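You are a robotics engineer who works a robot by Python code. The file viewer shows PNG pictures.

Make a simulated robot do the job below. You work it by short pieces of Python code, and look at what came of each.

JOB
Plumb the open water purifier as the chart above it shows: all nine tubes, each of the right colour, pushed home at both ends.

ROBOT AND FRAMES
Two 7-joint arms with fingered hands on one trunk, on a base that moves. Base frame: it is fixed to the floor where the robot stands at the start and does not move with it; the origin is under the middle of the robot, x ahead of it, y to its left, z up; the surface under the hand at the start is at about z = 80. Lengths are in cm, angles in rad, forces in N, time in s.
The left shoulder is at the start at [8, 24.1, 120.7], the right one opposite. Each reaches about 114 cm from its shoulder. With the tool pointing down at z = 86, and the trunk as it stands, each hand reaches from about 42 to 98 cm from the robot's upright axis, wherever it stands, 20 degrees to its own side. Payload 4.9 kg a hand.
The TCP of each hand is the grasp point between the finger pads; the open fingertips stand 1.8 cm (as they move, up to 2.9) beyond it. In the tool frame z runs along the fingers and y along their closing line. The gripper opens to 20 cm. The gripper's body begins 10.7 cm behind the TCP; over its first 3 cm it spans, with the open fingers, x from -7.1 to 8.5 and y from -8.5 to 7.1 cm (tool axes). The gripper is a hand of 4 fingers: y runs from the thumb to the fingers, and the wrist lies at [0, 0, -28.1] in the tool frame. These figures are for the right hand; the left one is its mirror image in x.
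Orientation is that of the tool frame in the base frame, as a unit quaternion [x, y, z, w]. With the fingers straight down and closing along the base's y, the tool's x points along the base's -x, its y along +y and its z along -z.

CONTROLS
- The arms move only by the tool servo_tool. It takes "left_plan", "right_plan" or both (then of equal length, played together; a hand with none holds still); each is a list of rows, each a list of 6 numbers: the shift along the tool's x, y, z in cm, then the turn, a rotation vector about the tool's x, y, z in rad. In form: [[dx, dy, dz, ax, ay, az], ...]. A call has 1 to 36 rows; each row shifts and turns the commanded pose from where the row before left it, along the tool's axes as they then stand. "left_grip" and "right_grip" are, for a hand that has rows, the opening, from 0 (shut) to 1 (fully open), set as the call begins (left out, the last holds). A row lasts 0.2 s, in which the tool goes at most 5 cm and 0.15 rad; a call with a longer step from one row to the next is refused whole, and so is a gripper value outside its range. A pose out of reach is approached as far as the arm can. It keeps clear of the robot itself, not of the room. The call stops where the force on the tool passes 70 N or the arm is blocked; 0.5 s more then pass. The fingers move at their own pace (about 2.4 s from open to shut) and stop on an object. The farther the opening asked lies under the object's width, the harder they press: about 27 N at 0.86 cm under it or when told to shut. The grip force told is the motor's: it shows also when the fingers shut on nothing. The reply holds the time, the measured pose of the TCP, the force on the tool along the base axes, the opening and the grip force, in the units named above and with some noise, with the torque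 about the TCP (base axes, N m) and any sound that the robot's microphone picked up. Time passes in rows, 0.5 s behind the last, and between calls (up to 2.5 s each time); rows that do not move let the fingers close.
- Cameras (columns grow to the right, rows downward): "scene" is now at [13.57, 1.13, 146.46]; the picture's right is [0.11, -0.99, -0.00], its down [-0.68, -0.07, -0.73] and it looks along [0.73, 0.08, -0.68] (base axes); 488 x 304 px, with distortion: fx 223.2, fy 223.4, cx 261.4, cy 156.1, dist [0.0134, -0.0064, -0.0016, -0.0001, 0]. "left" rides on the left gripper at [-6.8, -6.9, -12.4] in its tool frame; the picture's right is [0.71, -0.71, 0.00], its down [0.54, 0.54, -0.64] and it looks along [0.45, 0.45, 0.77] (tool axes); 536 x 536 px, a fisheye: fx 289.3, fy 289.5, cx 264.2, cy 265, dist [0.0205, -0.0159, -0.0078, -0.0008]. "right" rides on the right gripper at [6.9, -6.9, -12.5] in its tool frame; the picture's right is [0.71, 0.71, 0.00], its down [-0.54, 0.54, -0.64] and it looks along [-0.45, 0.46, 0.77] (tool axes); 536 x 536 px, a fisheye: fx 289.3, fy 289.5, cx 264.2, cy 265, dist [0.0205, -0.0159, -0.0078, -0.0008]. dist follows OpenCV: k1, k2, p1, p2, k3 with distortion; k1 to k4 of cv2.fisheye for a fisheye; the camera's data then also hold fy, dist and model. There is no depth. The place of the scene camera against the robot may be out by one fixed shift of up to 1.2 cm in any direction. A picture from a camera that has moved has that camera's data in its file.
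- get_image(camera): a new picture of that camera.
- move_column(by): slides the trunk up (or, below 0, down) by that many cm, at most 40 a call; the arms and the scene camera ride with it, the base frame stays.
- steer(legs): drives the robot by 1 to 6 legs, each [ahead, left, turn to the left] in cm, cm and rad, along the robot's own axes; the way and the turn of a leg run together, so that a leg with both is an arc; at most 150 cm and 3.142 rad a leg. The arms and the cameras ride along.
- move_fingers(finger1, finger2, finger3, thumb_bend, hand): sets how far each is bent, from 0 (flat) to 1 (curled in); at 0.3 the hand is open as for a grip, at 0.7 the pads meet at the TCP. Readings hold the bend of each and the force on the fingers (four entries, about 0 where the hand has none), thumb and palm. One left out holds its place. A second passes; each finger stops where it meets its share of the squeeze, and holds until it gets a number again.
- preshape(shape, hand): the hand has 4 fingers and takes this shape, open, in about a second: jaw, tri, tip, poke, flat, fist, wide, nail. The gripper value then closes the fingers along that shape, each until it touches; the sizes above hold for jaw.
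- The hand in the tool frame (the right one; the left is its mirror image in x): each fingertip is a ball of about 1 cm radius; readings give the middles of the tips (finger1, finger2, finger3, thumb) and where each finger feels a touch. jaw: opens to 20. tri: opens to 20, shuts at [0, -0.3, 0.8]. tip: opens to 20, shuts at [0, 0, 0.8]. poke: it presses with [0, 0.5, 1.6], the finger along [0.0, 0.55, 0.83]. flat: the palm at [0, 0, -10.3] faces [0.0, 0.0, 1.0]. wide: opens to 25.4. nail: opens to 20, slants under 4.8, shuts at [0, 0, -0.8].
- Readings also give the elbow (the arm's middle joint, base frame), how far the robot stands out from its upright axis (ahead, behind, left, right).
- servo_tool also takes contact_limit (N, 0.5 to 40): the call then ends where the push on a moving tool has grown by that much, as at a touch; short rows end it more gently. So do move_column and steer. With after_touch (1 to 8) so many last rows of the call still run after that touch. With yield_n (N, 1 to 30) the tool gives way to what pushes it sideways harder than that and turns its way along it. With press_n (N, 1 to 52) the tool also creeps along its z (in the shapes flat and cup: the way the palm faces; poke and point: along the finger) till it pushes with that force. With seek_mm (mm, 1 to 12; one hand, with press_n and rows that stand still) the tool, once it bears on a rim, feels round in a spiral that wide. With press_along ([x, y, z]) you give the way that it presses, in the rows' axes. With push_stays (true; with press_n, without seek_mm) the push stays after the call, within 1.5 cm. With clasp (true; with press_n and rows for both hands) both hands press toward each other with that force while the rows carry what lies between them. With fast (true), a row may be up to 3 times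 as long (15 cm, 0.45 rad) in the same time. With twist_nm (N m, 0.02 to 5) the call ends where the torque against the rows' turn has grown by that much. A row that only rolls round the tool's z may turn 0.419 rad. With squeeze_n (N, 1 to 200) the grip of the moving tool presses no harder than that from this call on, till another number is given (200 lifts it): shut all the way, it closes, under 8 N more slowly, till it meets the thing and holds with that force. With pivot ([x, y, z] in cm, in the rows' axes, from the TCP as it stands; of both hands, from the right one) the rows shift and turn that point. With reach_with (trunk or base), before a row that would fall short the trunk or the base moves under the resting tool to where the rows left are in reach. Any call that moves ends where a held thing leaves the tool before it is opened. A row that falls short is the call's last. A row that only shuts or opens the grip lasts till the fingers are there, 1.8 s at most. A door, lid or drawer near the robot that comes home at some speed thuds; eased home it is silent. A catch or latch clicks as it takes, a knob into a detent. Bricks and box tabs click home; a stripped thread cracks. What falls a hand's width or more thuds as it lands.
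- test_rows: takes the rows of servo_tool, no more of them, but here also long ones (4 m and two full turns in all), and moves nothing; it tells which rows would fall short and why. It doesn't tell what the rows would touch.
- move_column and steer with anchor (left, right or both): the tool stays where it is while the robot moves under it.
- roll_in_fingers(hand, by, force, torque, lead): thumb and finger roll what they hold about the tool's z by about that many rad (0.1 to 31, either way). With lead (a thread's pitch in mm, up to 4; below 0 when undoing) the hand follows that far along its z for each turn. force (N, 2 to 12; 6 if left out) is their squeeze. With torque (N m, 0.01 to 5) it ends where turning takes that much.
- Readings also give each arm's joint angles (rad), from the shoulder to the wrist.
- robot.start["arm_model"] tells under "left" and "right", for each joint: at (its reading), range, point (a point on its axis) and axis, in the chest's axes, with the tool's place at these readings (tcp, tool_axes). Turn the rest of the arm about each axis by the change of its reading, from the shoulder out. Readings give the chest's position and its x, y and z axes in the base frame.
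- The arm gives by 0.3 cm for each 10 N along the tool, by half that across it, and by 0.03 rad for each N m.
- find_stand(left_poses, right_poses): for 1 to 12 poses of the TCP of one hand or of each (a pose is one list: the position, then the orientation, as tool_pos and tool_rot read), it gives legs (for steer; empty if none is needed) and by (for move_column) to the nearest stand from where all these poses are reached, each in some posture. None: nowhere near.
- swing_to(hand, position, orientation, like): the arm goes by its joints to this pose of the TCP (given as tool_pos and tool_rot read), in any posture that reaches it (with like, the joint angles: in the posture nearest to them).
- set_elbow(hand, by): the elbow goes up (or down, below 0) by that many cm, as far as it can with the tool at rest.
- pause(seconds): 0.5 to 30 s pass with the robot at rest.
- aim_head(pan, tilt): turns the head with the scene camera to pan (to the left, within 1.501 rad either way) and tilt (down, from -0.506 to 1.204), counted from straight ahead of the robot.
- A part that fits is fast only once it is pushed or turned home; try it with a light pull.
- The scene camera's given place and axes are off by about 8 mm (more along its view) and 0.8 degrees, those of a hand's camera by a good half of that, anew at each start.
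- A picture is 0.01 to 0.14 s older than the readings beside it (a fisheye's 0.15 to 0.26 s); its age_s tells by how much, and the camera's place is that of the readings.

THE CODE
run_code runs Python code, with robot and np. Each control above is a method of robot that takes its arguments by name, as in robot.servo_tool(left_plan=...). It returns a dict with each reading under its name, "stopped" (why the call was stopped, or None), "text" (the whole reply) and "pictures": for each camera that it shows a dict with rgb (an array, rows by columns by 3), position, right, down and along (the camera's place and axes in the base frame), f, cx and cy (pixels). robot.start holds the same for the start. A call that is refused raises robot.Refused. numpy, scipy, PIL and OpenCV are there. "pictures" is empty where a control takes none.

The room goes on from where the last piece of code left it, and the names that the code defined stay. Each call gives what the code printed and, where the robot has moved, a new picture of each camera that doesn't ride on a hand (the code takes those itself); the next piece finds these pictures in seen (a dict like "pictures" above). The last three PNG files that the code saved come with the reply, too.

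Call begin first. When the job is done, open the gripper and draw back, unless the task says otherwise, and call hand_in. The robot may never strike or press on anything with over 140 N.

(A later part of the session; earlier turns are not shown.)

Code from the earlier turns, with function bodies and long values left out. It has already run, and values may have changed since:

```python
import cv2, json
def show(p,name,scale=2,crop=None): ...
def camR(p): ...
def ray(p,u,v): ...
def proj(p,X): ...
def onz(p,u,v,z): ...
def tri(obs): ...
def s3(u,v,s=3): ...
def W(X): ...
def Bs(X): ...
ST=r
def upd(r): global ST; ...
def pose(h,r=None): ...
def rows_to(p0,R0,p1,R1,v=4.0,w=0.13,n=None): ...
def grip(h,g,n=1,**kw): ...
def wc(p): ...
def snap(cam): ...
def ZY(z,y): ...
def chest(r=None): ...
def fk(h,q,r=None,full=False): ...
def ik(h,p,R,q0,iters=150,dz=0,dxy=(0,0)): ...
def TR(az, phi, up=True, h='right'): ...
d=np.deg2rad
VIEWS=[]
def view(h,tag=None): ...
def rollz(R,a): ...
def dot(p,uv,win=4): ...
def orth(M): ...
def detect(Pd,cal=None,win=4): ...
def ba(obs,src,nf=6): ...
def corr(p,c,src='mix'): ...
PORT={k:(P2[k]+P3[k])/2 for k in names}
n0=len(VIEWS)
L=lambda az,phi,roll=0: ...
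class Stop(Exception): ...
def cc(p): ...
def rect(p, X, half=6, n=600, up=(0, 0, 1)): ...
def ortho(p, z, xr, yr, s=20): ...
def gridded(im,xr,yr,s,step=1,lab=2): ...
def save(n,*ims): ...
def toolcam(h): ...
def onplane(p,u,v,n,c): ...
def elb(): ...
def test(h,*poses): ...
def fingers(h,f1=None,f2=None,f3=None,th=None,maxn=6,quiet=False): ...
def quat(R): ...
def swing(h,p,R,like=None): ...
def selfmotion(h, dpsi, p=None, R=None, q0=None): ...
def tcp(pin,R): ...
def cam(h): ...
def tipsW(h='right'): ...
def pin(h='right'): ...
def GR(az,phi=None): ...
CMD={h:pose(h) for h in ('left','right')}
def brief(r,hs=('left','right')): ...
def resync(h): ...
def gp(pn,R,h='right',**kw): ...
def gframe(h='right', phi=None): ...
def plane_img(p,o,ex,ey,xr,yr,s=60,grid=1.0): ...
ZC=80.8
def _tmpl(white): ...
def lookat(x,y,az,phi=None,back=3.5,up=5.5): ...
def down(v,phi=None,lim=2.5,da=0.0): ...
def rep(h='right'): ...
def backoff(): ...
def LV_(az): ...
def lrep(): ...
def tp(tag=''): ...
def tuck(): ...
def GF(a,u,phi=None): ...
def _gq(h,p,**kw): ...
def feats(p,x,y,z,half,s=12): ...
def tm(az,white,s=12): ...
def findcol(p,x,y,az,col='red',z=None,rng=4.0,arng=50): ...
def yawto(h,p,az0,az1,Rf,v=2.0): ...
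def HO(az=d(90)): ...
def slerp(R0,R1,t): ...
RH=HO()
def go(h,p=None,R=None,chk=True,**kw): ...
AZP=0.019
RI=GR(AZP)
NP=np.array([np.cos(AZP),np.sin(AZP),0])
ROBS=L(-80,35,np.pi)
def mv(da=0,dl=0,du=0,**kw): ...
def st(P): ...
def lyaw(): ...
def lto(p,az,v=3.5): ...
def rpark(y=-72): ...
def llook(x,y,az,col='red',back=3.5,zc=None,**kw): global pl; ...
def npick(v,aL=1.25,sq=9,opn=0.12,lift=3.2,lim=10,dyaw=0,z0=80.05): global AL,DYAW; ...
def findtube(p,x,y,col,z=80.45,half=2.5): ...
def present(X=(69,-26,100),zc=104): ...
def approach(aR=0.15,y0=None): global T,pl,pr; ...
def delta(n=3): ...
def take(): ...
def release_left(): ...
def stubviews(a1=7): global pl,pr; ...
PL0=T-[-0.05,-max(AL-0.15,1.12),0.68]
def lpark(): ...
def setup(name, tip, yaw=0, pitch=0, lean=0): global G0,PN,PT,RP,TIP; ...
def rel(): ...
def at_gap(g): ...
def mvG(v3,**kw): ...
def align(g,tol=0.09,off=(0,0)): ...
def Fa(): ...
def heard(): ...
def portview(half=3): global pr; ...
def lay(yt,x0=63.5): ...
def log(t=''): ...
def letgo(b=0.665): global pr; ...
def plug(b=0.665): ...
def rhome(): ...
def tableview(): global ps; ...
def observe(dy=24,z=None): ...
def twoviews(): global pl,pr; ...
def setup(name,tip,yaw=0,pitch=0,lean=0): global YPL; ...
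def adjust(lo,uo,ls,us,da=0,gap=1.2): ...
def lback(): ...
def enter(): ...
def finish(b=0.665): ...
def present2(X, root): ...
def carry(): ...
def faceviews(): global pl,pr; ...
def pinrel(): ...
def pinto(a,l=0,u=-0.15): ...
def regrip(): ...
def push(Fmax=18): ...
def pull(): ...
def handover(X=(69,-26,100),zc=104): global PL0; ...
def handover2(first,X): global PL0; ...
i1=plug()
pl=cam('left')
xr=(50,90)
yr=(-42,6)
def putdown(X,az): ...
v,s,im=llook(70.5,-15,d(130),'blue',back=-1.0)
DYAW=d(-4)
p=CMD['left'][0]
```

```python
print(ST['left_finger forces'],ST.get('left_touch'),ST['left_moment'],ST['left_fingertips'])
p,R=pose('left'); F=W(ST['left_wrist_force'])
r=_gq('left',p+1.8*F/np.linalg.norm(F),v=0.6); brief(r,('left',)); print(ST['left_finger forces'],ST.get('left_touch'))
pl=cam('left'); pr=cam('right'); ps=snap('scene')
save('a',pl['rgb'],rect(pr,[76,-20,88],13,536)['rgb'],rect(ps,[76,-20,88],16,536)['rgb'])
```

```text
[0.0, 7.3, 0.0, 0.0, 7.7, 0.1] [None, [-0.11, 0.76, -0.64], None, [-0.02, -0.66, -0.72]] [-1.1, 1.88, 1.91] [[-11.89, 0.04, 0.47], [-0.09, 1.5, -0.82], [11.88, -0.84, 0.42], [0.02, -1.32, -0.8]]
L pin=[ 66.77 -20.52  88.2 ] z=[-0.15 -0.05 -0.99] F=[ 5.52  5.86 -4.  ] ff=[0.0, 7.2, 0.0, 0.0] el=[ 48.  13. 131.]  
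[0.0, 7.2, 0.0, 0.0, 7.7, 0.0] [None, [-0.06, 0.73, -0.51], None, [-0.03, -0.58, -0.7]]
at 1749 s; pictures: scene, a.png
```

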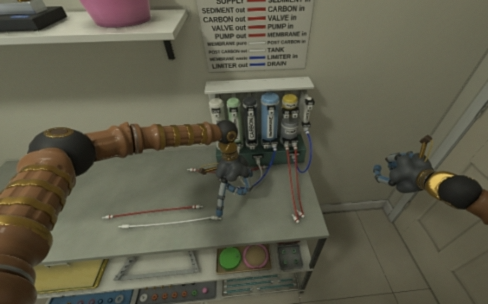

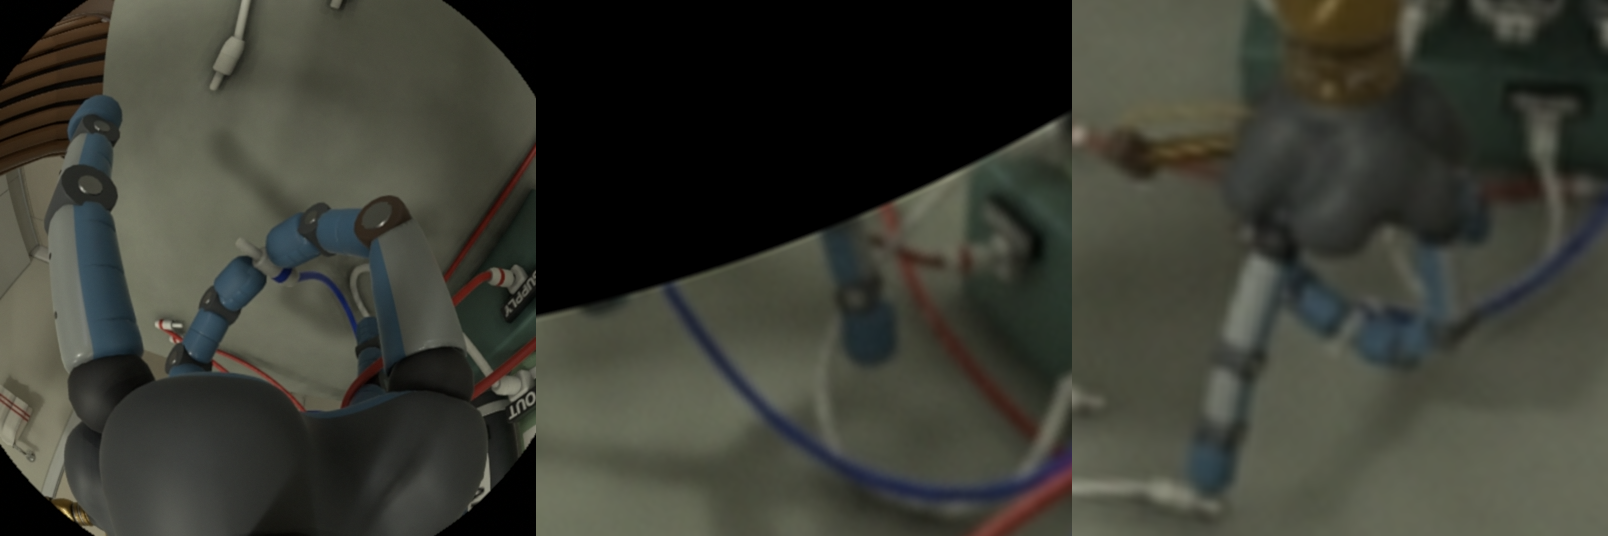

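```python
R=LV_(d(139))
r=go('left',[70,-16,88.5],R,v=0.6,w=0.04,ok=True,chk=False); print(ST['left_finger forces'])
for z in (93,97,101,104):
    r=go('left',[70.5,-16.5,z],R,v=0.5,contact_limit=5,ok=True); print(ST['left_finger forces'],ST['left_fingertips'][2])
    if r['stopped']: break
pl=cam('left'); ps=snap('scene')
save('a',pl['rgb'],rect(ps,[76,-20,90],16,536)['rgb'])
```

```text
L pin=[ 70.09 -15.98  87.87] z=[ 0.02  0.01 -1.  ] F=[ 0.06 -0.13 -1.2 ] ff=[0.1, 7.3, 0.0, 0.0] el=[ 47.  16. 132.]  
[0.1, 7.3, 0.0, 0.0, 7.6, 0.1]
L pin=[ 70.25 -16.33  90.46] z=[ 0.    0.01 -1.  ] F=[ 0.98  0.73 -2.7 ] ff=[0.0, 7.2, 0.0, 0.0] el=[ 47.  16. 134.]  ["stopped in row 8 (left hand): the force on the tool changed by as much as was asked; the commanded pose now lies on the row's line, as far along as the tool got"]
[0.0, 7.2, 0.0, 0.0, 7.6, 0.0] [11.52, -0.16, 0.59]
at 1754 s; pictures: scene, a.png
```

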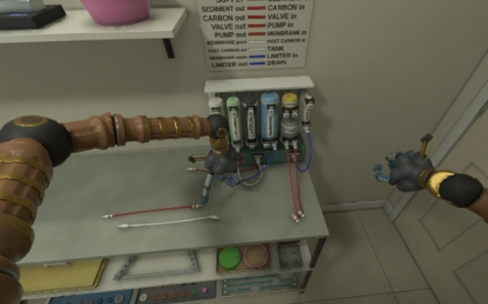

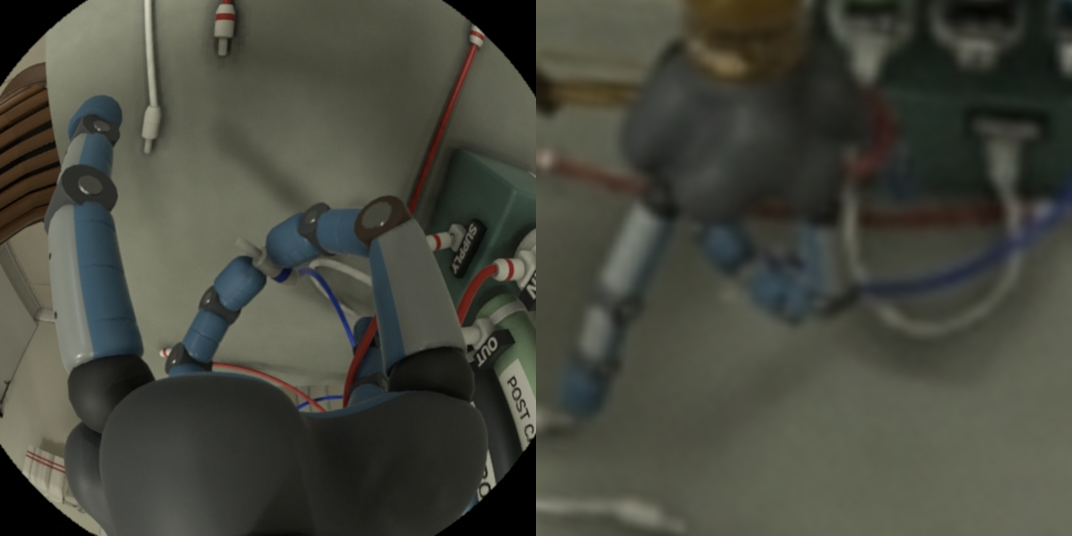

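```python
gp([66,-52,98],slerp(RI,RH,0.65),quiet=True); gp([70,-42,97],RH,quiet=True)
pr=cam('right'); save('a',pr['rgb'],rect(pr,[78,-20,93],11,536)['rgb']); print(ST['left_fingertips'],W(ST['left_wrist_force']))
```

```text
[[-11.89, 0.04, 0.47], [-0.09, 1.5, -0.82], [11.52, -0.16, 0.59], [0.02, -1.32, -0.8]] [ 1.07  0.7  -2.5 ]
at 1758 s; pictures: scene, a.png
```

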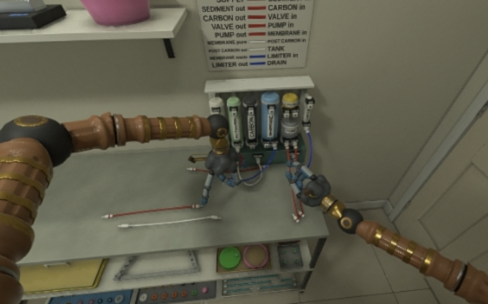

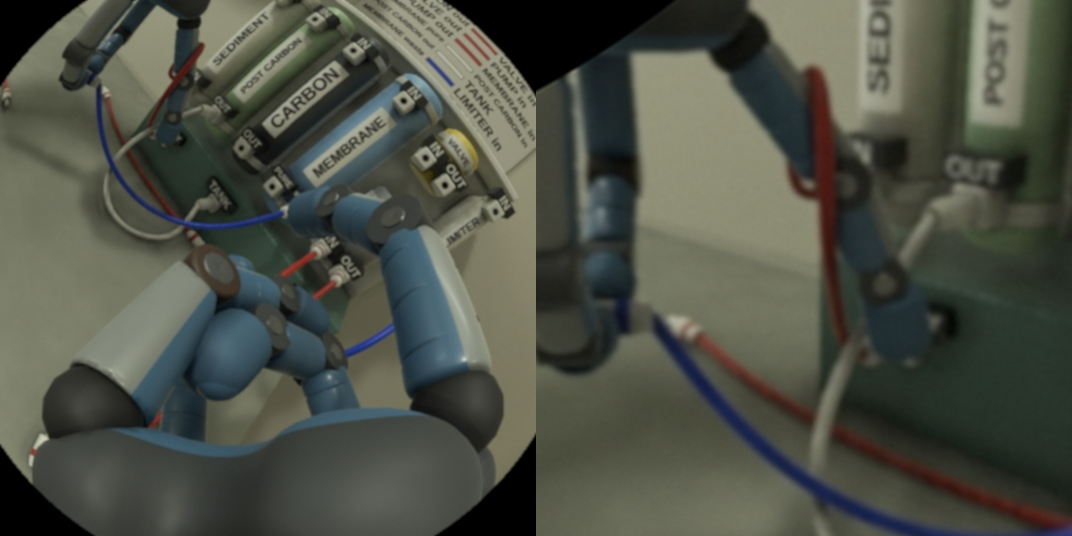

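```python
r=go('left',[71.5,-17.5,90],v=0.5,contact_limit=5,ok=True)
fingers('left',None,None,0.52,None); lrep()
pr=cam('right'); ims=[rect(pr,[78,-20,94],12,400)['rgb']]
for z in (94,98,102):
    r=go('left',[71.5,-17.5,z],v=0.5,contact_limit=7,ok=True); print(ST['left_finger forces'],ST['left_fingertips'][2])
    if r['stopped']: break
pr=cam('right'); ims.append(rect(pr,[78,-20,94],12,400)['rgb']); ps=snap('scene'); ims.append(rect(ps,[76,-20,92],16,400)['rgb']); save('a',*ims)
```

```text
L pin=[ 71.43 -17.84  89.16] z=[ 0.01  0.   -1.  ] F=[-0.35  0.22 -0.1 ] ff=[0.0, 7.2, 0.0, 0.1] el=[ 48.  14. 132.]  
left [[-11.89, -0.01, 0.56], [-0.09, 1.5, -0.82], [9.69, 0.01, 1.19], [0.02, -1.32, -0.8]] [0.25, 0.73, 0.35, 0.63] [0.1, 7.2, 0.0, 0.0, 7.6, 0.0] 1761.4
 L tcp [ 71.45 -17.61  90.06] tips [-0.09  1.5  -0.82] [ 0.02 -1.32 -0.8 ] w 10.42 touch [[-0.1, 0.8, -0.6], [-0.01, -0.59, -0.7]] ff [0.1, 7.2, 0.0, 0.0] F [ 0.54 -0.28 -0.3 ]
L pin=[ 71.49 -17.23  91.87] z=[-0.    0.01 -1.  ] F=[ 1.1   1.74 -3.9 ] ff=[0.0, 7.3, 0.0, 0.1] el=[ 48.  14. 134.]  ["stopped in row 8 (left hand): the force on the tool changed by as much as was asked; the commanded pose now lies on the row's line, as far along as the tool got"]
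[0.0, 7.3, 0.0, 0.1, 7.7, 0.1] [9.58, -0.18, 1.3]
at 1765 s; pictures: scene, a.png
```

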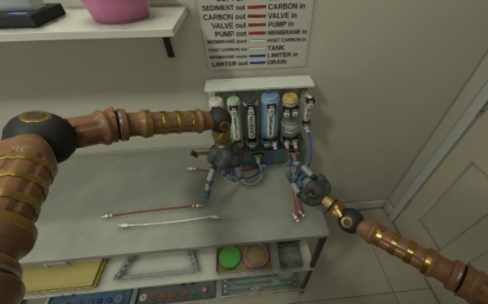

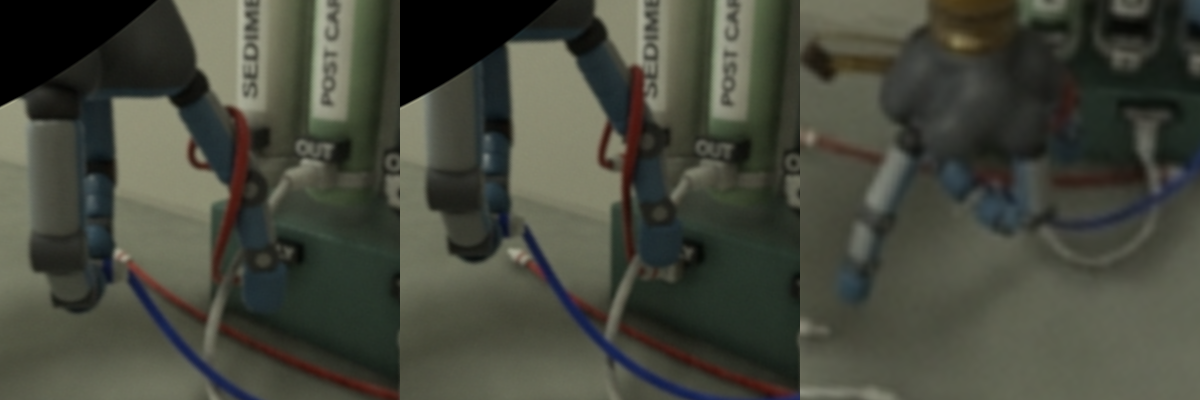

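```python
r=go('left',[72.5,-18,90.5],v=0.5,contact_limit=5,ok=True)
for i in range(4):
    upd(robot.move_fingers(hand='left',finger3=0.56)); upd(robot.pause(seconds=1.5)); print(ST['left_fingertips'][2],ST['left_bend'],ST['left_finger forces'],W(ST['left_wrist_force']))
    if ST['left_bend'][2]>0.54: break
pr=cam('right'); ims=[rect(pr,[78,-20,94],12,400)['rgb']]
for z in (94,98,102):
    r=go('left',[73,-18,z],v=0.5,contact_limit=7,ok=True); print(ST['left_finger forces'],ST['left_fingertips'][2])
    if r['stopped']: break
pr=cam('right'); ims.append(rect(pr,[78,-20,94],12,400)['rgb']); ps=snap('scene'); ims.append(rect(ps,[76,-20,92],16,400)['rgb']); save('a',*ims)
```

```text
L pin=[ 72.57 -18.03  89.79] z=[ 0.01  0.   -1.  ] F=[-0.51  0.06 -0.1 ] ff=[0.0, 7.2, 0.0, 0.1] el=[ 48.  14. 132.]  ['heard: pop']
[7.87, 0.01, 1.52] [0.25, 0.73, 0.41, 0.63] [0.0, 7.3, 0.0, 0.1, 7.6, 0.1] [ 0.19 -0.38  0.4 ]
[6.51, 0.0, 1.55] [0.25, 0.73, 0.47, 0.62] [0.0, 6.3, 0.1, 0.0, 6.9, 0.1] [-0.28 -0.85 -0.8 ]
[5.38, 0.04, 1.23] [0.25, 0.73, 0.52, 0.62] [0.0, 6.4, 0.0, 0.1, 6.9, 0.0] [ 0.44  0.06 -0.2 ]
[4.88, -0.05, 0.99] [0.25, 0.73, 0.54, 0.62] [0.0, 6.3, 0.1, 0.0, 6.9, 0.0] [-0.03  0.54 -0.4 ]
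L pin=[ 73.   -17.96  93.29] z=[ 0.01  0.   -1.  ] F=[-0.76  0.25 -1.2 ] ff=[0.0, 6.3, 0.0, 0.0] el=[ 48.  14. 134.]  
[0.0, 6.3, 0.0, 0.0, 6.9, 0.0] [4.84, 0.01, 0.95]
L pin=[ 72.96 -18.04  97.1 ] z=[ 0.01  0.   -1.  ] F=[ 0.28  0.22 -0.7 ] ff=[0.0, 6.2, 0.1, 0.0] el=[ 48.  15. 137.]  
[0.0, 6.2, 0.1, 0.0, 6.9, 0.1] [4.84, 0.01, 0.95]
L pin=[ 72.94 -17.84 101.57] z=[ 0.01  0.   -1.  ] F=[ 0.06  0.19 -0.1 ] ff=[0.0, 6.3, 0.0, 0.0] el=[ 48.  15. 139.]  
[0.0, 6.3, 0.0, 0.0, 6.9, 0.1] [4.84, 0.01, 0.95]
at 1789 s; pictures: scene, a.png
```

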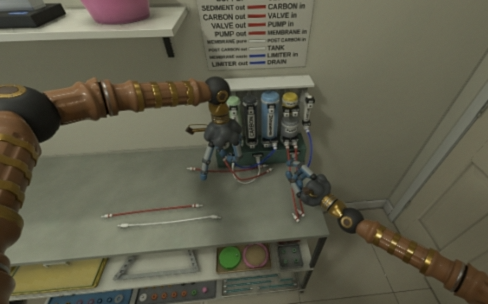

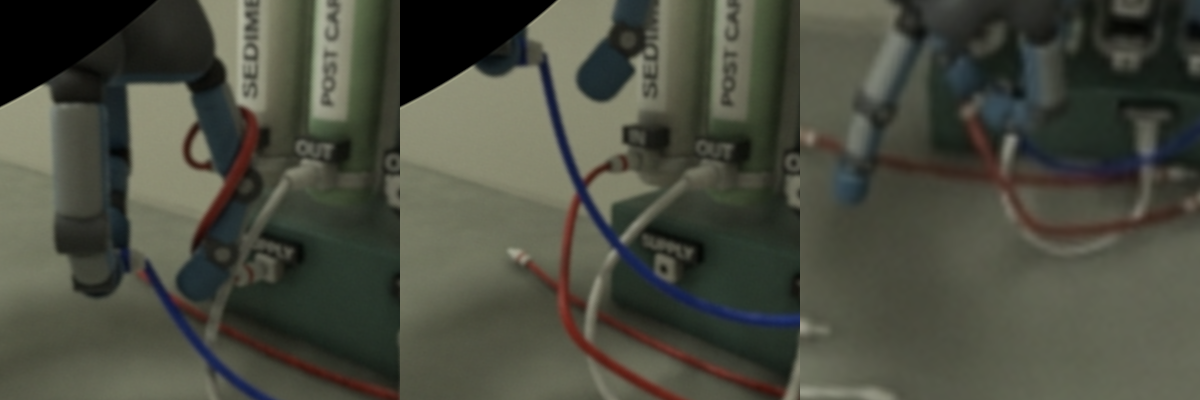

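```python
pr1=cam('right')
gp([64,-52,99],slerp(RI,RH,0.65),quiet=True); rpark(-76)
go('left',[64,-24,101],v=1.2,contact_limit=6); r=grip('left',0,3); lrep(); print(ST['left_fingertips'])
lto((64,-27,99),d(90)+DYAW,v=1.5); lrep()
pl=cam('left'); xr=(50,92); yr=(-58,-4)
save('a',gridded(ortho(pr1,ZC,xr,yr,12),xr,yr,12,step=2,lab=4),gridded(ortho(pl,ZC,xr,yr,12),xr,yr,12,step=2,lab=4))
save('b',rect(pr1,PORT['SEDi']-[2,3,4],8,450)['rgb'],cv2.resize(tableview(),(660,450)))
```

```text
L pin=[ 63.92 -23.99 100.24] z=[ 0.01  0.   -1.  ] F=[-0.06 -0.19  0.  ] ff=[0.0, 6.2, 0.0, 0.0] el=[ 48.  14. 139.]  
 L tcp [ 63.93 -23.97 101.05] tips [ 0.03  0.68 -0.82] [-0.05 -2.52 -0.8 ] w 1.17 touch [] ff [0.0, 0.0, 0.0, 0.1] F [-0.47 -0.48  0.2 ]
[[-14.0, 0.02, -0.75], [0.03, 0.68, -0.82], [14.45, 0.12, -1.32], [-0.05, -2.52, -0.8]]
 L tcp [ 64.07 -27.09  98.96] tips [ 0.06  0.46 -0.81] [ 0.02 -0.85 -0.8 ] w 0.01 touch [] ff [0.1, 0.0, 0.1, 0.0] F [-0.92 -0.22  0.6 ]
at 1804 s; pictures: scene, a.png, b.png
```

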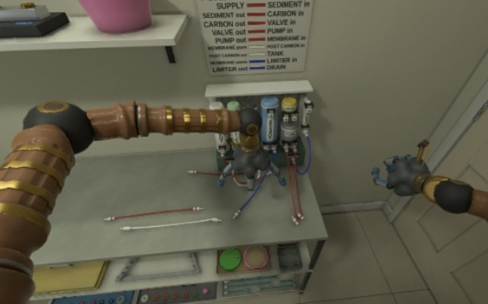

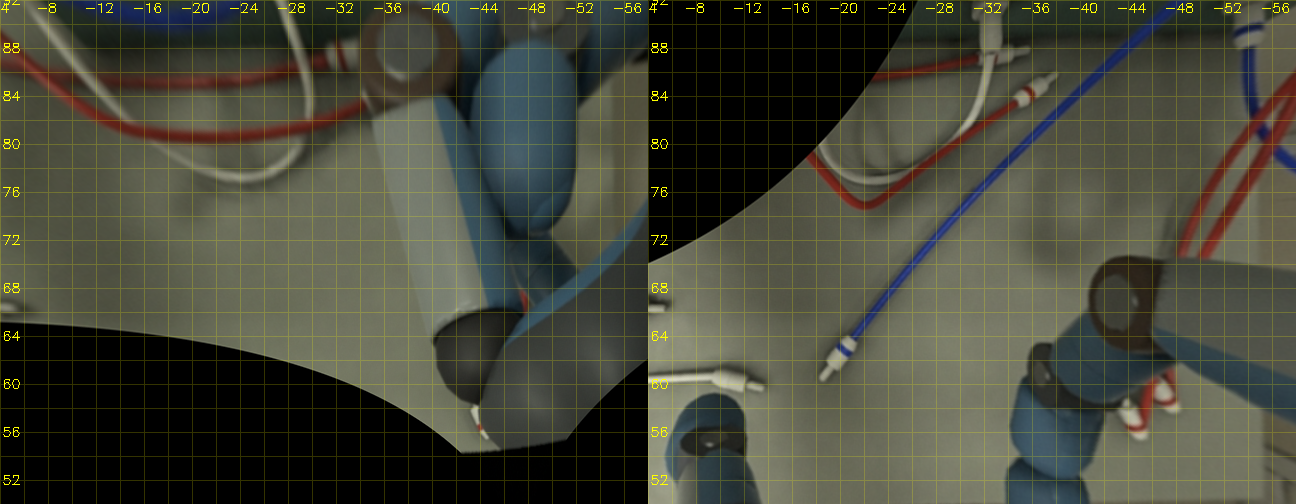

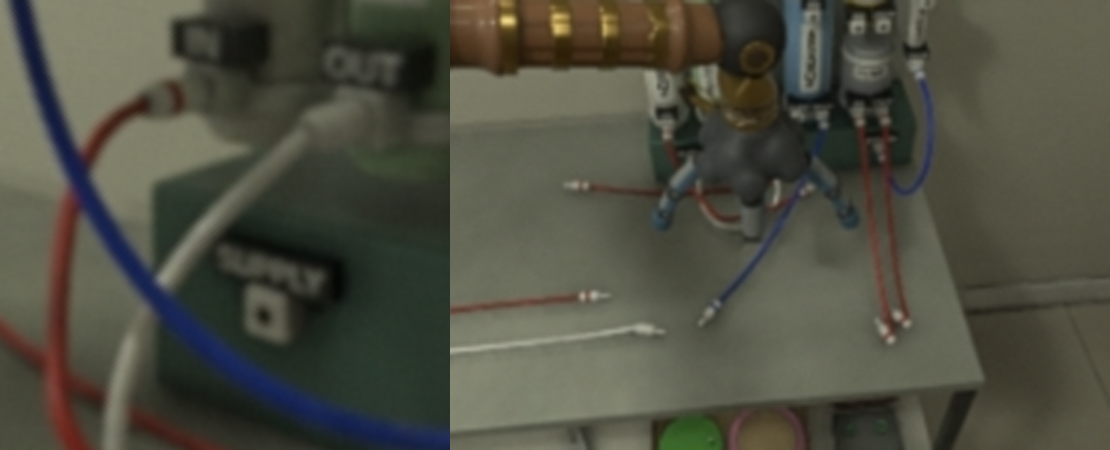

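```python
def llook(x,y,az,col='red',back=0.8,zc=None,**kw):
    global pl
    a=np.array([np.cos(az),np.sin(az),0]); X=np.array([x,y,0])-back*a
    p=CMD['left'][0]
    if np.linalg.norm(p[:2]-X[:2])>4 or abs(lyaw()-az)>0.6:
        if p[2]<97: go('left',[p[0],p[1],98],quiet=True,v=2)
        lto(X+[0,0,98],az)
    go('left',X+[0,0,87],LV_(az),quiet=True,left_grip=0.125,v=1.0,contact_limit=5); pl=cam('left')
    v,s,im=findcol(pl,x,y,az,col,z=zc,**kw)
    xr=(x-9,x+9); yr=(y-10,y+10)
    return v,s,np.hstack([cv2.resize(im,(450,360)),gridded(ortho(pl,ZC,xr,yr,20),xr,yr,20,step=2,lab=2)[:360]])
v,s,im=llook(62.8,-20.5,d(148),'blue'); save('c',im); assert s>0.6
npick(v,aL=1.25)
p=CMD['left'][0]; go('left',p+[0,-3,7],v=0.5,quiet=True,contact_limit=6)
handover3((64,-27,98))
```

```text
collar at 63.01 -20.49 heading 142.0 score 0.82
 L tcp [ 62.09 -19.55  80.08] tips [-0.01  2.18 -0.81] [-0.02 -2.2  -0.85] w 2.48 touch [] ff [0.0, 0.1, 0.1, 0.1] F [ 0.38 -1.71  3.  ]
 L tcp [ 62.06 -19.52  80.11] tips [-0.07  1.41 -0.78] [ 0.02 -1.43 -0.75] w 0.87 touch [[-13.81, 0.01, 0.11], [-0.14, 0.73, -0.63], [0.03, -0.6, -0.72]] ff [1.9, 8.1, 0.0, 0.0] F [ 0.03 -0.22  3.5 ]
 L tcp [ 62.1  -19.74  83.22] tips [-0.07  1.41 -0.78] [ 0.02 -1.43 -0.75] w 0.87 touch [[-0.06, 0.65, -0.6], [0.04, -0.55, -0.71]] ff [0.0, 7.9, 0.1, 0.0] F [ 0.76 -0.25  0.  ]
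 AL 1.34
Traceback (most recent call last):
  File "code107", line 16, in <module>
    handover3((64,-27,98))
    ^^^^^^^^^
NameError: name 'handover3' is not defined
at 1824 s; pictures: scene, c.png
```

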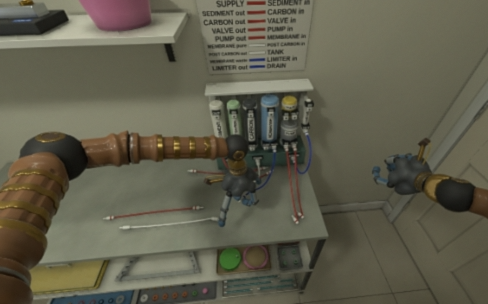

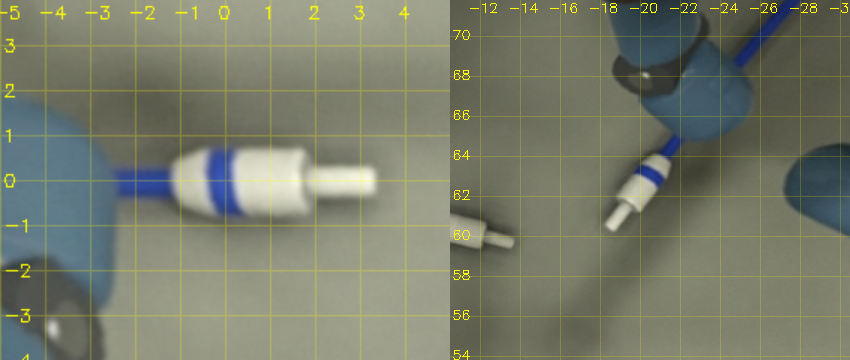

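```python
_go3=go
def go(h,p=None,R=None,**kw):
    if 'contact_limit' not in kw: kw['contact_limit']=10
    elif kw['contact_limit'] is None: kw.pop('contact_limit')
    return _go3(h,p,R,**kw)
def mvG(v3,**kw):
    kw.setdefault('contact_limit',None); return _gq('right',CMD['right'][0]+G0@np.array(v3,float),learn=0,**kw)
def handover3(X,aR=0.0):
    global PL0
    lto(X,d(90)+DYAW,v=1.5); go('left',X,quiet=True); lrep(); PL0=pose('left')[0]; im=approach(aR); take(); release_left(); save('b',*stubviews(4.5))
handover3((64,-27,98))
```

```text
L tcp [ 63.99 -26.95  98.14] tips [-0.07  1.41 -0.78] [ 0.02 -1.43 -0.75] w 0.86 touch [[-0.15, 0.58, -0.64], [0.03, -0.54, -0.67]] ff [0.1, 8.1, 0.0, 0.0] F [-0.63 -0.   -0.7 ]
 delta(a,u) [-0.05  0.  ] sep 2.91 pin-left [-0.12 -1.43  0.67] [4.2, 0.0, 5.5]
 delta [-0.22 -0.22] sep 2.65 [9.4, 0.0, 9.5]
at 1871 s; pictures: scene, b.png
```

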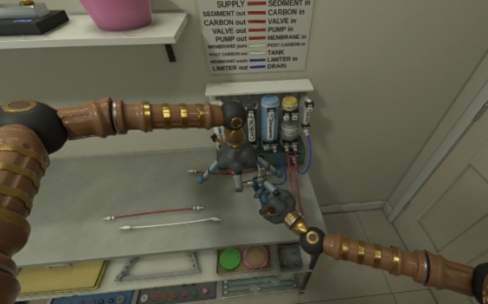

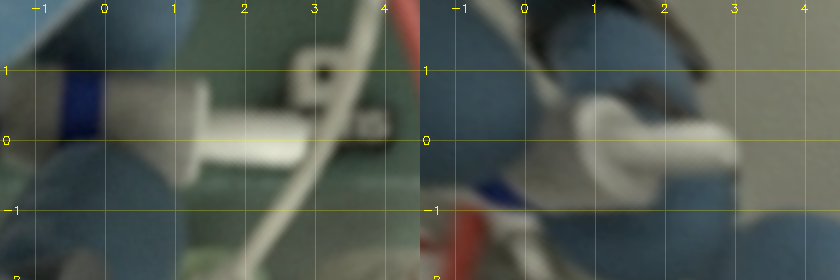

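```python
print(tri([(cc(VIEWS[13]),*s3(770,433,2)),(cc(VIEWS[14]),*s3(893,101,2)),(cc(VIEWS[7]),*s3(940,217,2))]))
print(tri([(cc(VIEWS[11]),*s3(812,120,2)),(cc(VIEWS[1]),*s3(475,754,2)),(cc(VIEWS[n0]),*s3(210,96,2))]))
def lpark():
    p=CMD['left'][0]; go('left',p+[-1,4,9],v=3,quiet=True); go('left',[62,max(2,p[1]+22),110],quiet=True)
def observe(dy=24,z=None,x=68):
    P=PT; X=np.array([x,P[1]+dy,max(P[2]+6,99) if z is None else z])
    go('left',(CMD['left'][0]+X)/2+[-2,3,3],slerp(CMD['left'][1],ROBS,0.5),quiet=True); go('left',X,ROBS,quiet=True)
lpark(); setup('LIMi',[2.9,0.04,-0.08],yaw=-2,pitch=0)
carry(); observe(26,x=72); save('a',twoviews()); save('b',tableview(),rect(pl,PT-7*NP,14,300)['rgb']); elb()
```

```text
(array([ 94.45, -54.52, 119.62]), [0.06996287545369533, 0.1270244043861772, 0.05912112563860441])
(array([ 93.01, -10.51, 119.55]), [0.1628682051602519, 0.10814926433304439, 0.0654365635814103])
  carried rel [ 1.14 -0.12 -0.11] F -0.8 ff [8.8, 8.7] tip [1.12, -0.06, 0.57] 
rel [1.18 0.05 0.06] camL [-9.52 42.67  8.09] camR [-4.15 -7.   15.03]
elbows [ 39.92  26.29 128.6 ] [ 37.56 -78.06 123.1 ] q [0.77, 1.332, -1.384, 1.749, 1.838, -0.942, -2.15] [0.841, 1.187, -1.208, 1.772, 0.848, -1.517, -2.471]
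at 1920 s; pictures: scene, a.png, b.png
```

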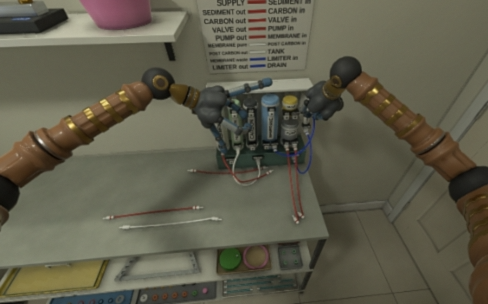

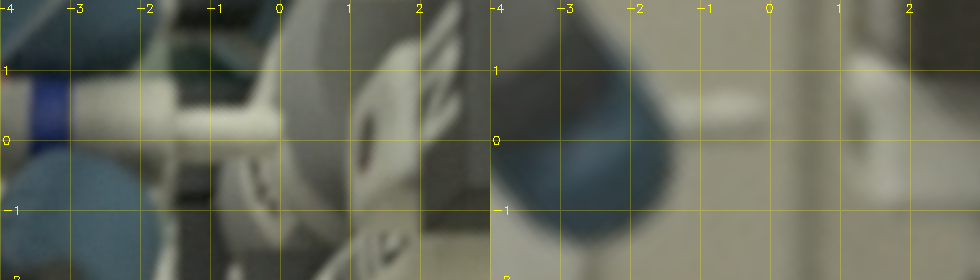

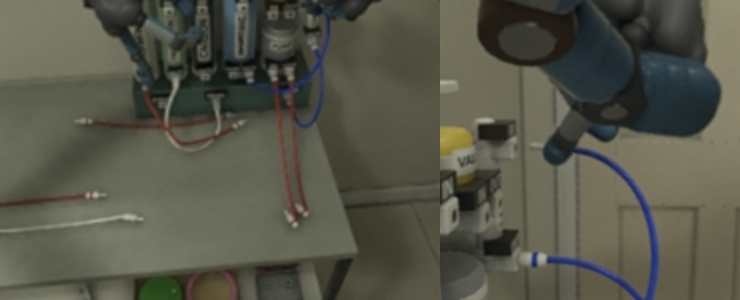

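```python
adjust(0.22,0.35,1,5); i1=plug(); 
gp([72,-56,118],RI,quiet=True); lback(); 
save('a',i1,tableview())
```

```text
tip [2.9  0.09 0.28] yaw,pitch [-3.4  4.8  0. ]
  touch rel [-0.1   0.15  0.01] F 2.3 ff [8.7, 8.8] tip [1.16, 0.02, 0.56] 
  seek rel [-1.56 -0.12 -0.15] F 5.9 ff [9.1, 9.8] tip [1.12, 0.46, 0.53] 
   stopped in row 10 (right hand): it sank and bears again, or is held from two sides; the commanded pose is now the measured one
  push rel [-2.53  0.   -0.19] F 9.4 ff [9.2, 10.6] tip [1.06, 0.54, 0.51] ['heard: snap']
  pull rel [-1.64  0.07 -0.11] F -5.2 ff [6.2, 8.3] tip [1.15, -0.08, 0.53]
at 1965 s; pictures: scene, a.png
```

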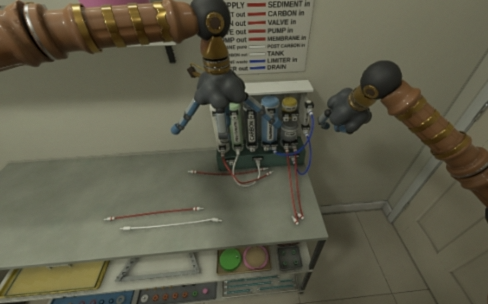

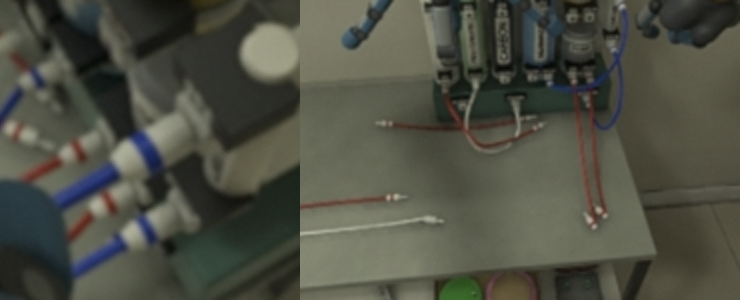

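```python
go('left',[62,8,112],quiet=True); PT=PORT['SEDi']; observe(22,z=98,x=73)
gp([66,-45,110],RI,quiet=True); gp([69,-18,94],GR(AZP,d(30)),quiet=True); elb()
pr=cam('right'); pl=cam('left')
Xc=np.array([81,-21,87.])
qr=rect(pr,Xc,14,560); ql=rect(pl,Xc,14,560); save('a',ql['rgb'],qr['rgb'])
```

```text
elbows [ 27.11  32.19 118.73] [ 36.42 -59.47 107.39] q [1.11, 1.08, -1.468, 1.267, 2.023, -1.286, -3.005] [0.45, 0.794, -1.74, 1.88, -0.25, -1.511, -1.719]
at 2009 s; pictures: scene, a.png
```

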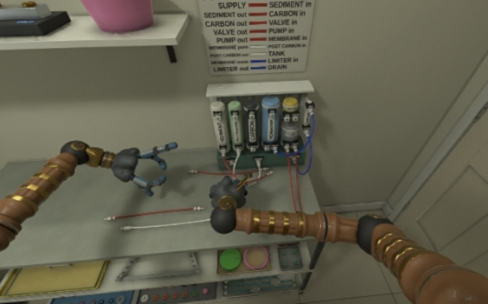

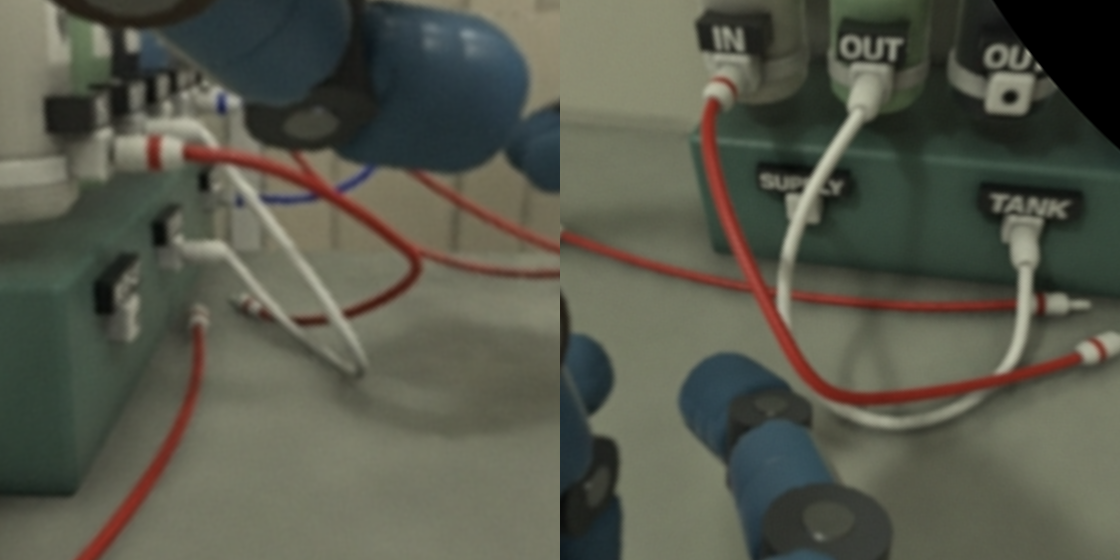

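```python
from scipy.interpolate import splprep,splev
def curve3(ptsR,ptsL,qR,qL):
    tck,_=splprep(np.array(ptsL,float).T,s=0,k=2); C=np.array(splev(np.linspace(0,1,200),tck)).T; out=[]
    for uv in ptsR:
        b=min((tri([(qR,*uv),(qL,*c)]) for c in C),key=lambda t:t[1][0]); out.append(b[0]); print(uv,b[0],round(b[1][0],2))
    return np.array(out)
redR=[(155,103),(150,150),(165,205),(190,270),(220,335),(255,385),(300,400),(370,392),(450,375),(530,352)]
redL=[(186,153),(240,160),(290,172),(340,200),(385,232),(415,258),(412,282),(370,308),(310,320),(260,308)]
RC=curve3(redR,redL,qr,ql)
WC=curve3([(298,118),(262,170),(232,235),(222,300),(240,375)],[(200,132),(240,182),(290,248),(330,310),(362,368)],qr,ql)
```

```text
(155, 103) [ 84.35 -14.46  94.15] 0.0
(150, 150) [ 81.21 -15.26  93.62] 0.02
(165, 205) [ 78.97 -16.54  92.52] 0.0
(190, 270) [ 81.09 -16.3   86.76] 0.01
(220, 335) [ 77.88 -18.67  85.86] 0.0
(255, 385) [ 75.11 -21.01  86.25] 0.01
(300, 400) [ 75.13 -23.    85.61] 0.01
(370, 392) [ 77.51 -26.13  83.65] 0.02
(450, 375) [ 75.9  -28.98  87.99] 0.02
(530, 352) [ 77.36 -32.15  88.4 ] 0.03
(298, 118) [ 84.59 -21.19  93.91] 0.02
(262, 170) [ 82.81 -19.84  92.11] 0.01
(232, 235) [ 80.75 -18.79  89.76] 0.0
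(222, 300) [ 78.97 -18.58  87.17] 0.01
(240, 375) [ 77.24 -19.71  83.76] 0.01
at 2009 s; pictures: none, as the robot has not moved
```

```python
Q=np.array([79.8,-16.0,93.0]); Rr=GR(d(15))
fingers('right',0.635,None,0.635,None,quiet=True)
gp(Q-9*Rr[:,2],Rr,quiet=True); gp(Q-2.5*Rr[:,2],Rr,v=1,quiet=True)
pr=cam('right'); o,G=gframe(); i1=plane_img(pr,Q,G[:,0],G[:,1],(-5,5),(-4,4),s=45)
gp(Q+2.0*Rr[:,2],Rr,v=0.4,contact_limit=4,ok=True)
go('right',squeeze_n=16,quiet=True); fingers('right',0.705,None,0.705,None); print(ST.get('right_touch'))
pr=cam('right'); pl=cam('left'); save('a',i1,rect(pl,Q,7,360)['rgb'],rect(pr,Q,7,360)['rgb'])
```

```text
R pin=[ 80.69 -15.85  91.3 ] z=[ 0.54  0.15 -0.83] F=[-0.76  0.57 -1.2 ] ff=[0.0, 0.0, 0.1, 0.1] el=[ 44. -56. 115.]  
right [[1.03, 0.02, 0.99], [-0.05, -2.05, -8.01], [-0.86, 0.03, 0.92], [0.01, 2.86, -3.26]] [0.7, 1.0, 0.7, 0.95] [0.1, 0.1, 0.0, 0.1, 0.0, 0.0] 2028.0
None
at 2029 s; pictures: scene, a.png
```

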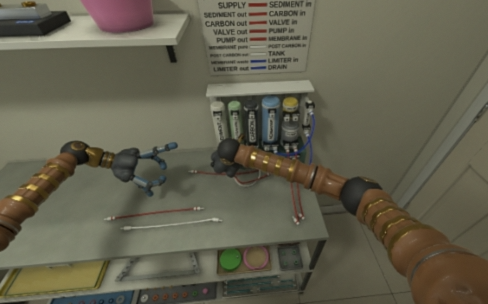

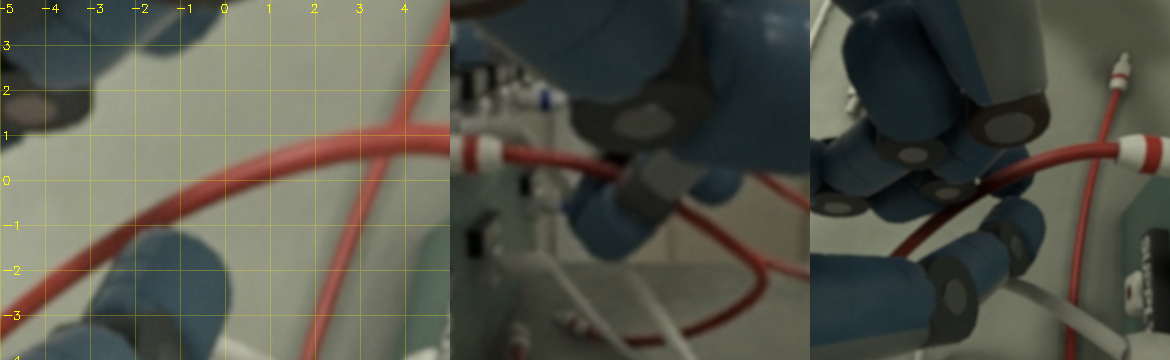

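```python
names=[k for k,v in globals().items() if callable(v) and getattr(v,'__module__',None) in (None,'__main__',__name__) and hasattr(v,'__code__')]
pl=cam('left'); pr=cam('right'); ps=snap('scene')
save('a',cv2.resize(pl['rgb'],(804,804)),cv2.resize(pr['rgb'],(804,804)))
save('b',cv2.resize(ps['rgb'],None,fx=3,fy=3,interpolation=cv2.INTER_CUBIC))
rep(); lrep(); elb()
```

```text
pin [ 80.69 -15.86  91.3 ] tips [1.03 0.02 0.99] [-0.86  0.03  0.92] touch [] ff [0.1, 0.0, 0.0, 0.0] F [-0.85  0.28  0.1 ]
 L tcp [72.7   7.75 97.98] tips [ 0.08  3.03 -0.82] [ 0.02 -2.98 -0.79] w 3.99 touch [] ff [0.0, 0.0, 0.0, 0.0] F [0.28 0.54 0.  ]
elbows [ 27.09  32.21 118.72] [ 43.93 -55.95 115.06] q [1.112, 1.08, -1.468, 1.271, 2.021, -1.286, -3.004] [0.284, 0.988, -1.424, 1.471, 0.504, -1.255, -2.215]
at 2030 s; pictures: scene, a.png, b.png
```

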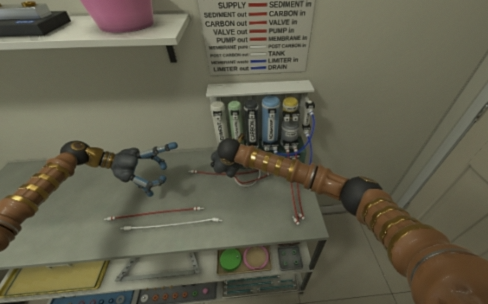

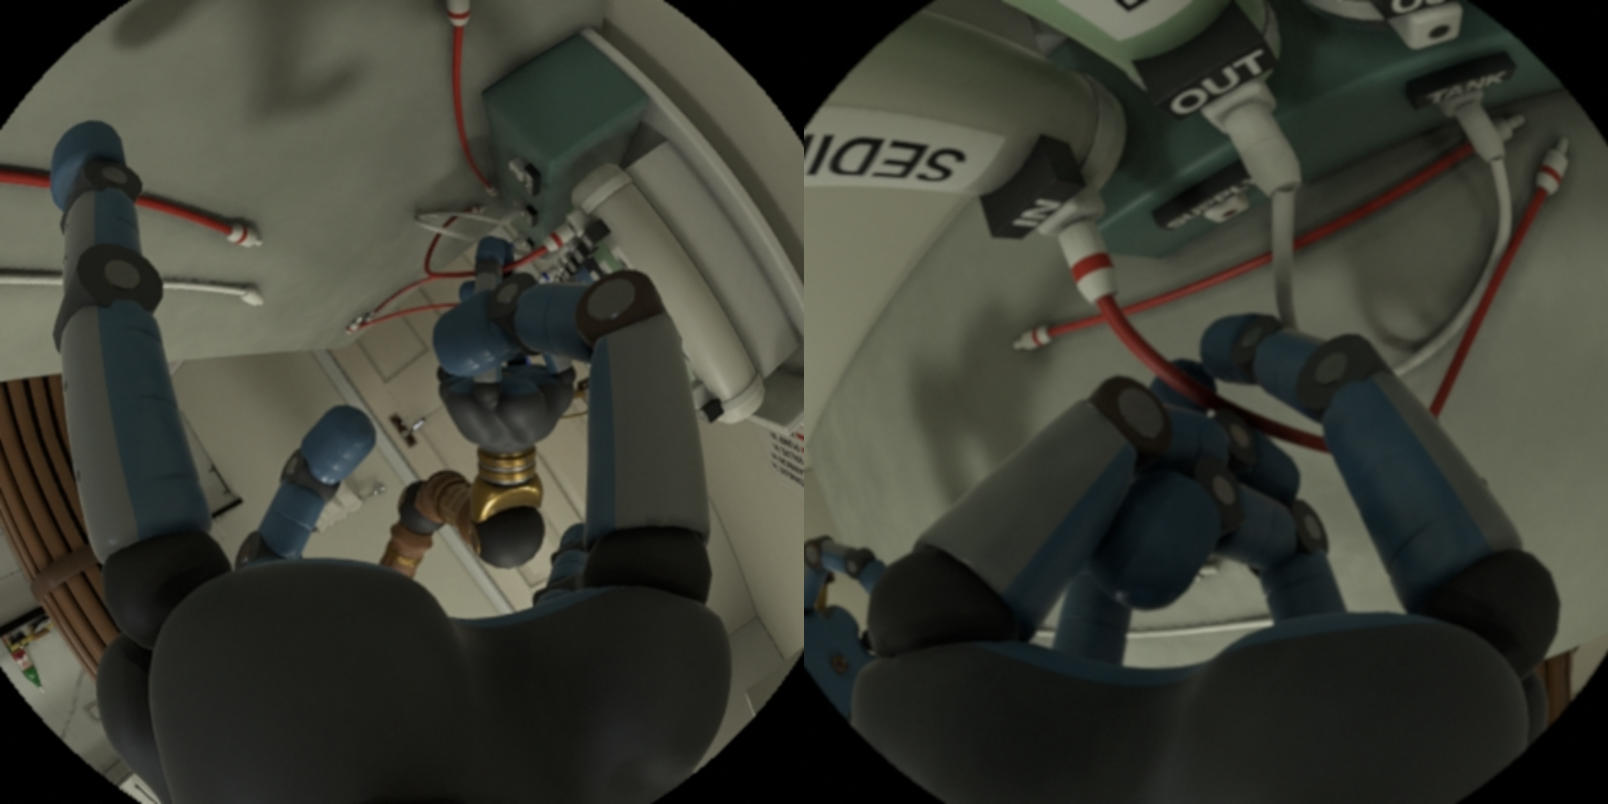

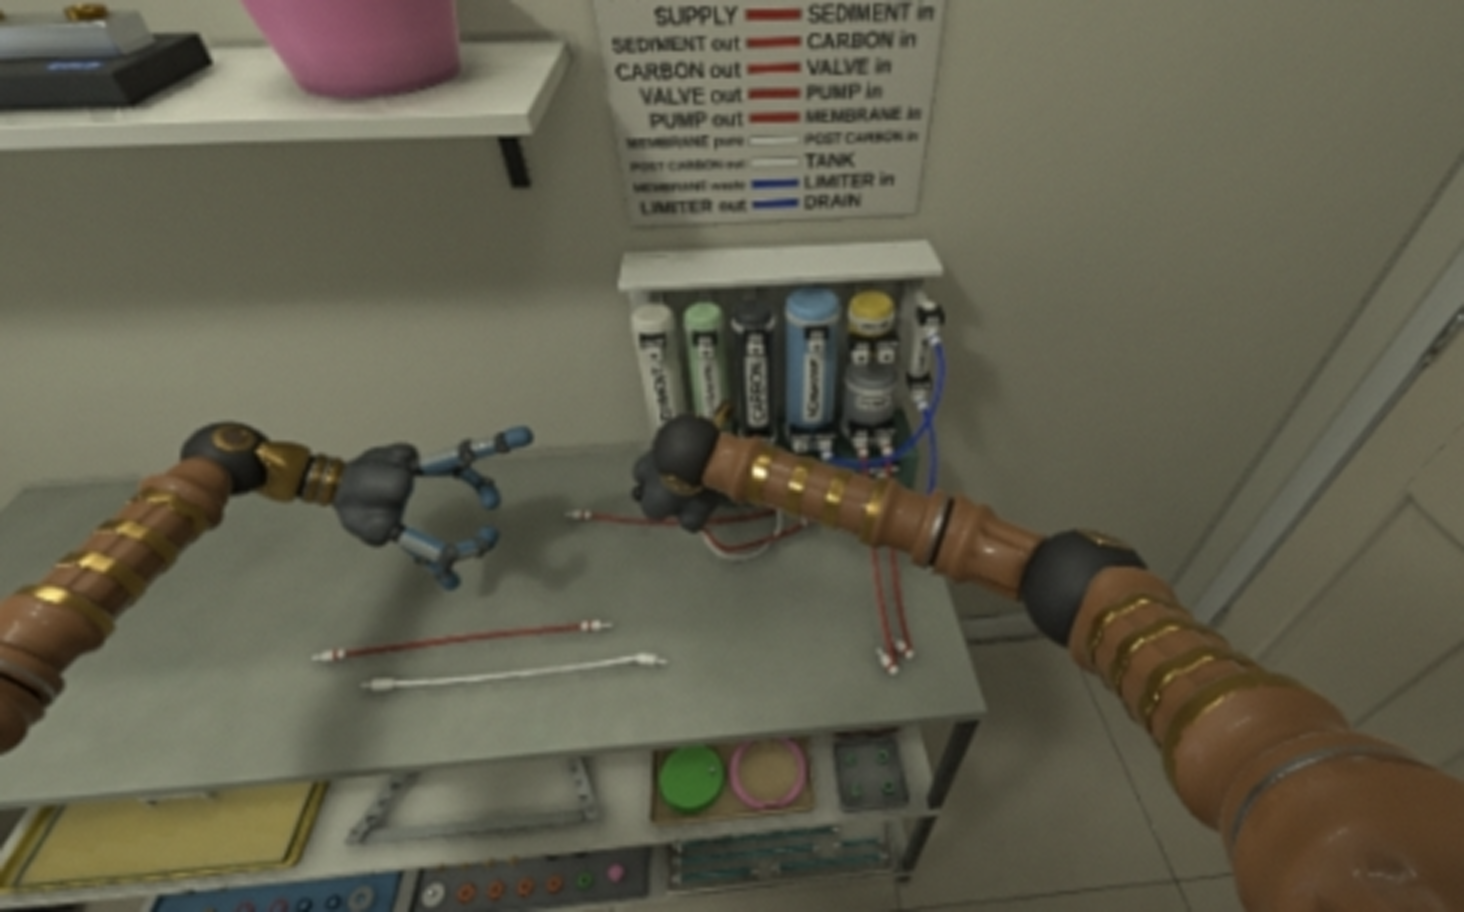

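```python
r=gp([73,-13.5,93.5],Rr,v=0.8,contact_limit=4,ok=True); rep()
pl=cam('left'); pr=cam('right')
save('a',cv2.resize(pl['rgb'],(804,804)),cv2.resize(pr['rgb'],(804,804)))
save('b',tableview())
```

```text
R pin=[ 73.12 -13.37  93.59] z=[ 0.54  0.15 -0.83] F=[ 0.67 -0.85  0.3 ] ff=[0.0, 0.0, 0.0, 0.0] el=[ 43. -57. 113.]  
 pin [ 73.12 -13.37  93.59] tips [1.03 0.02 0.99] [-0.86  0.03  0.92] touch [] ff [0.0, 0.0, 0.0, 0.0] F [ 0.67 -0.85  0.3 ]
at 2035 s; pictures: scene, a.png, b.png
```

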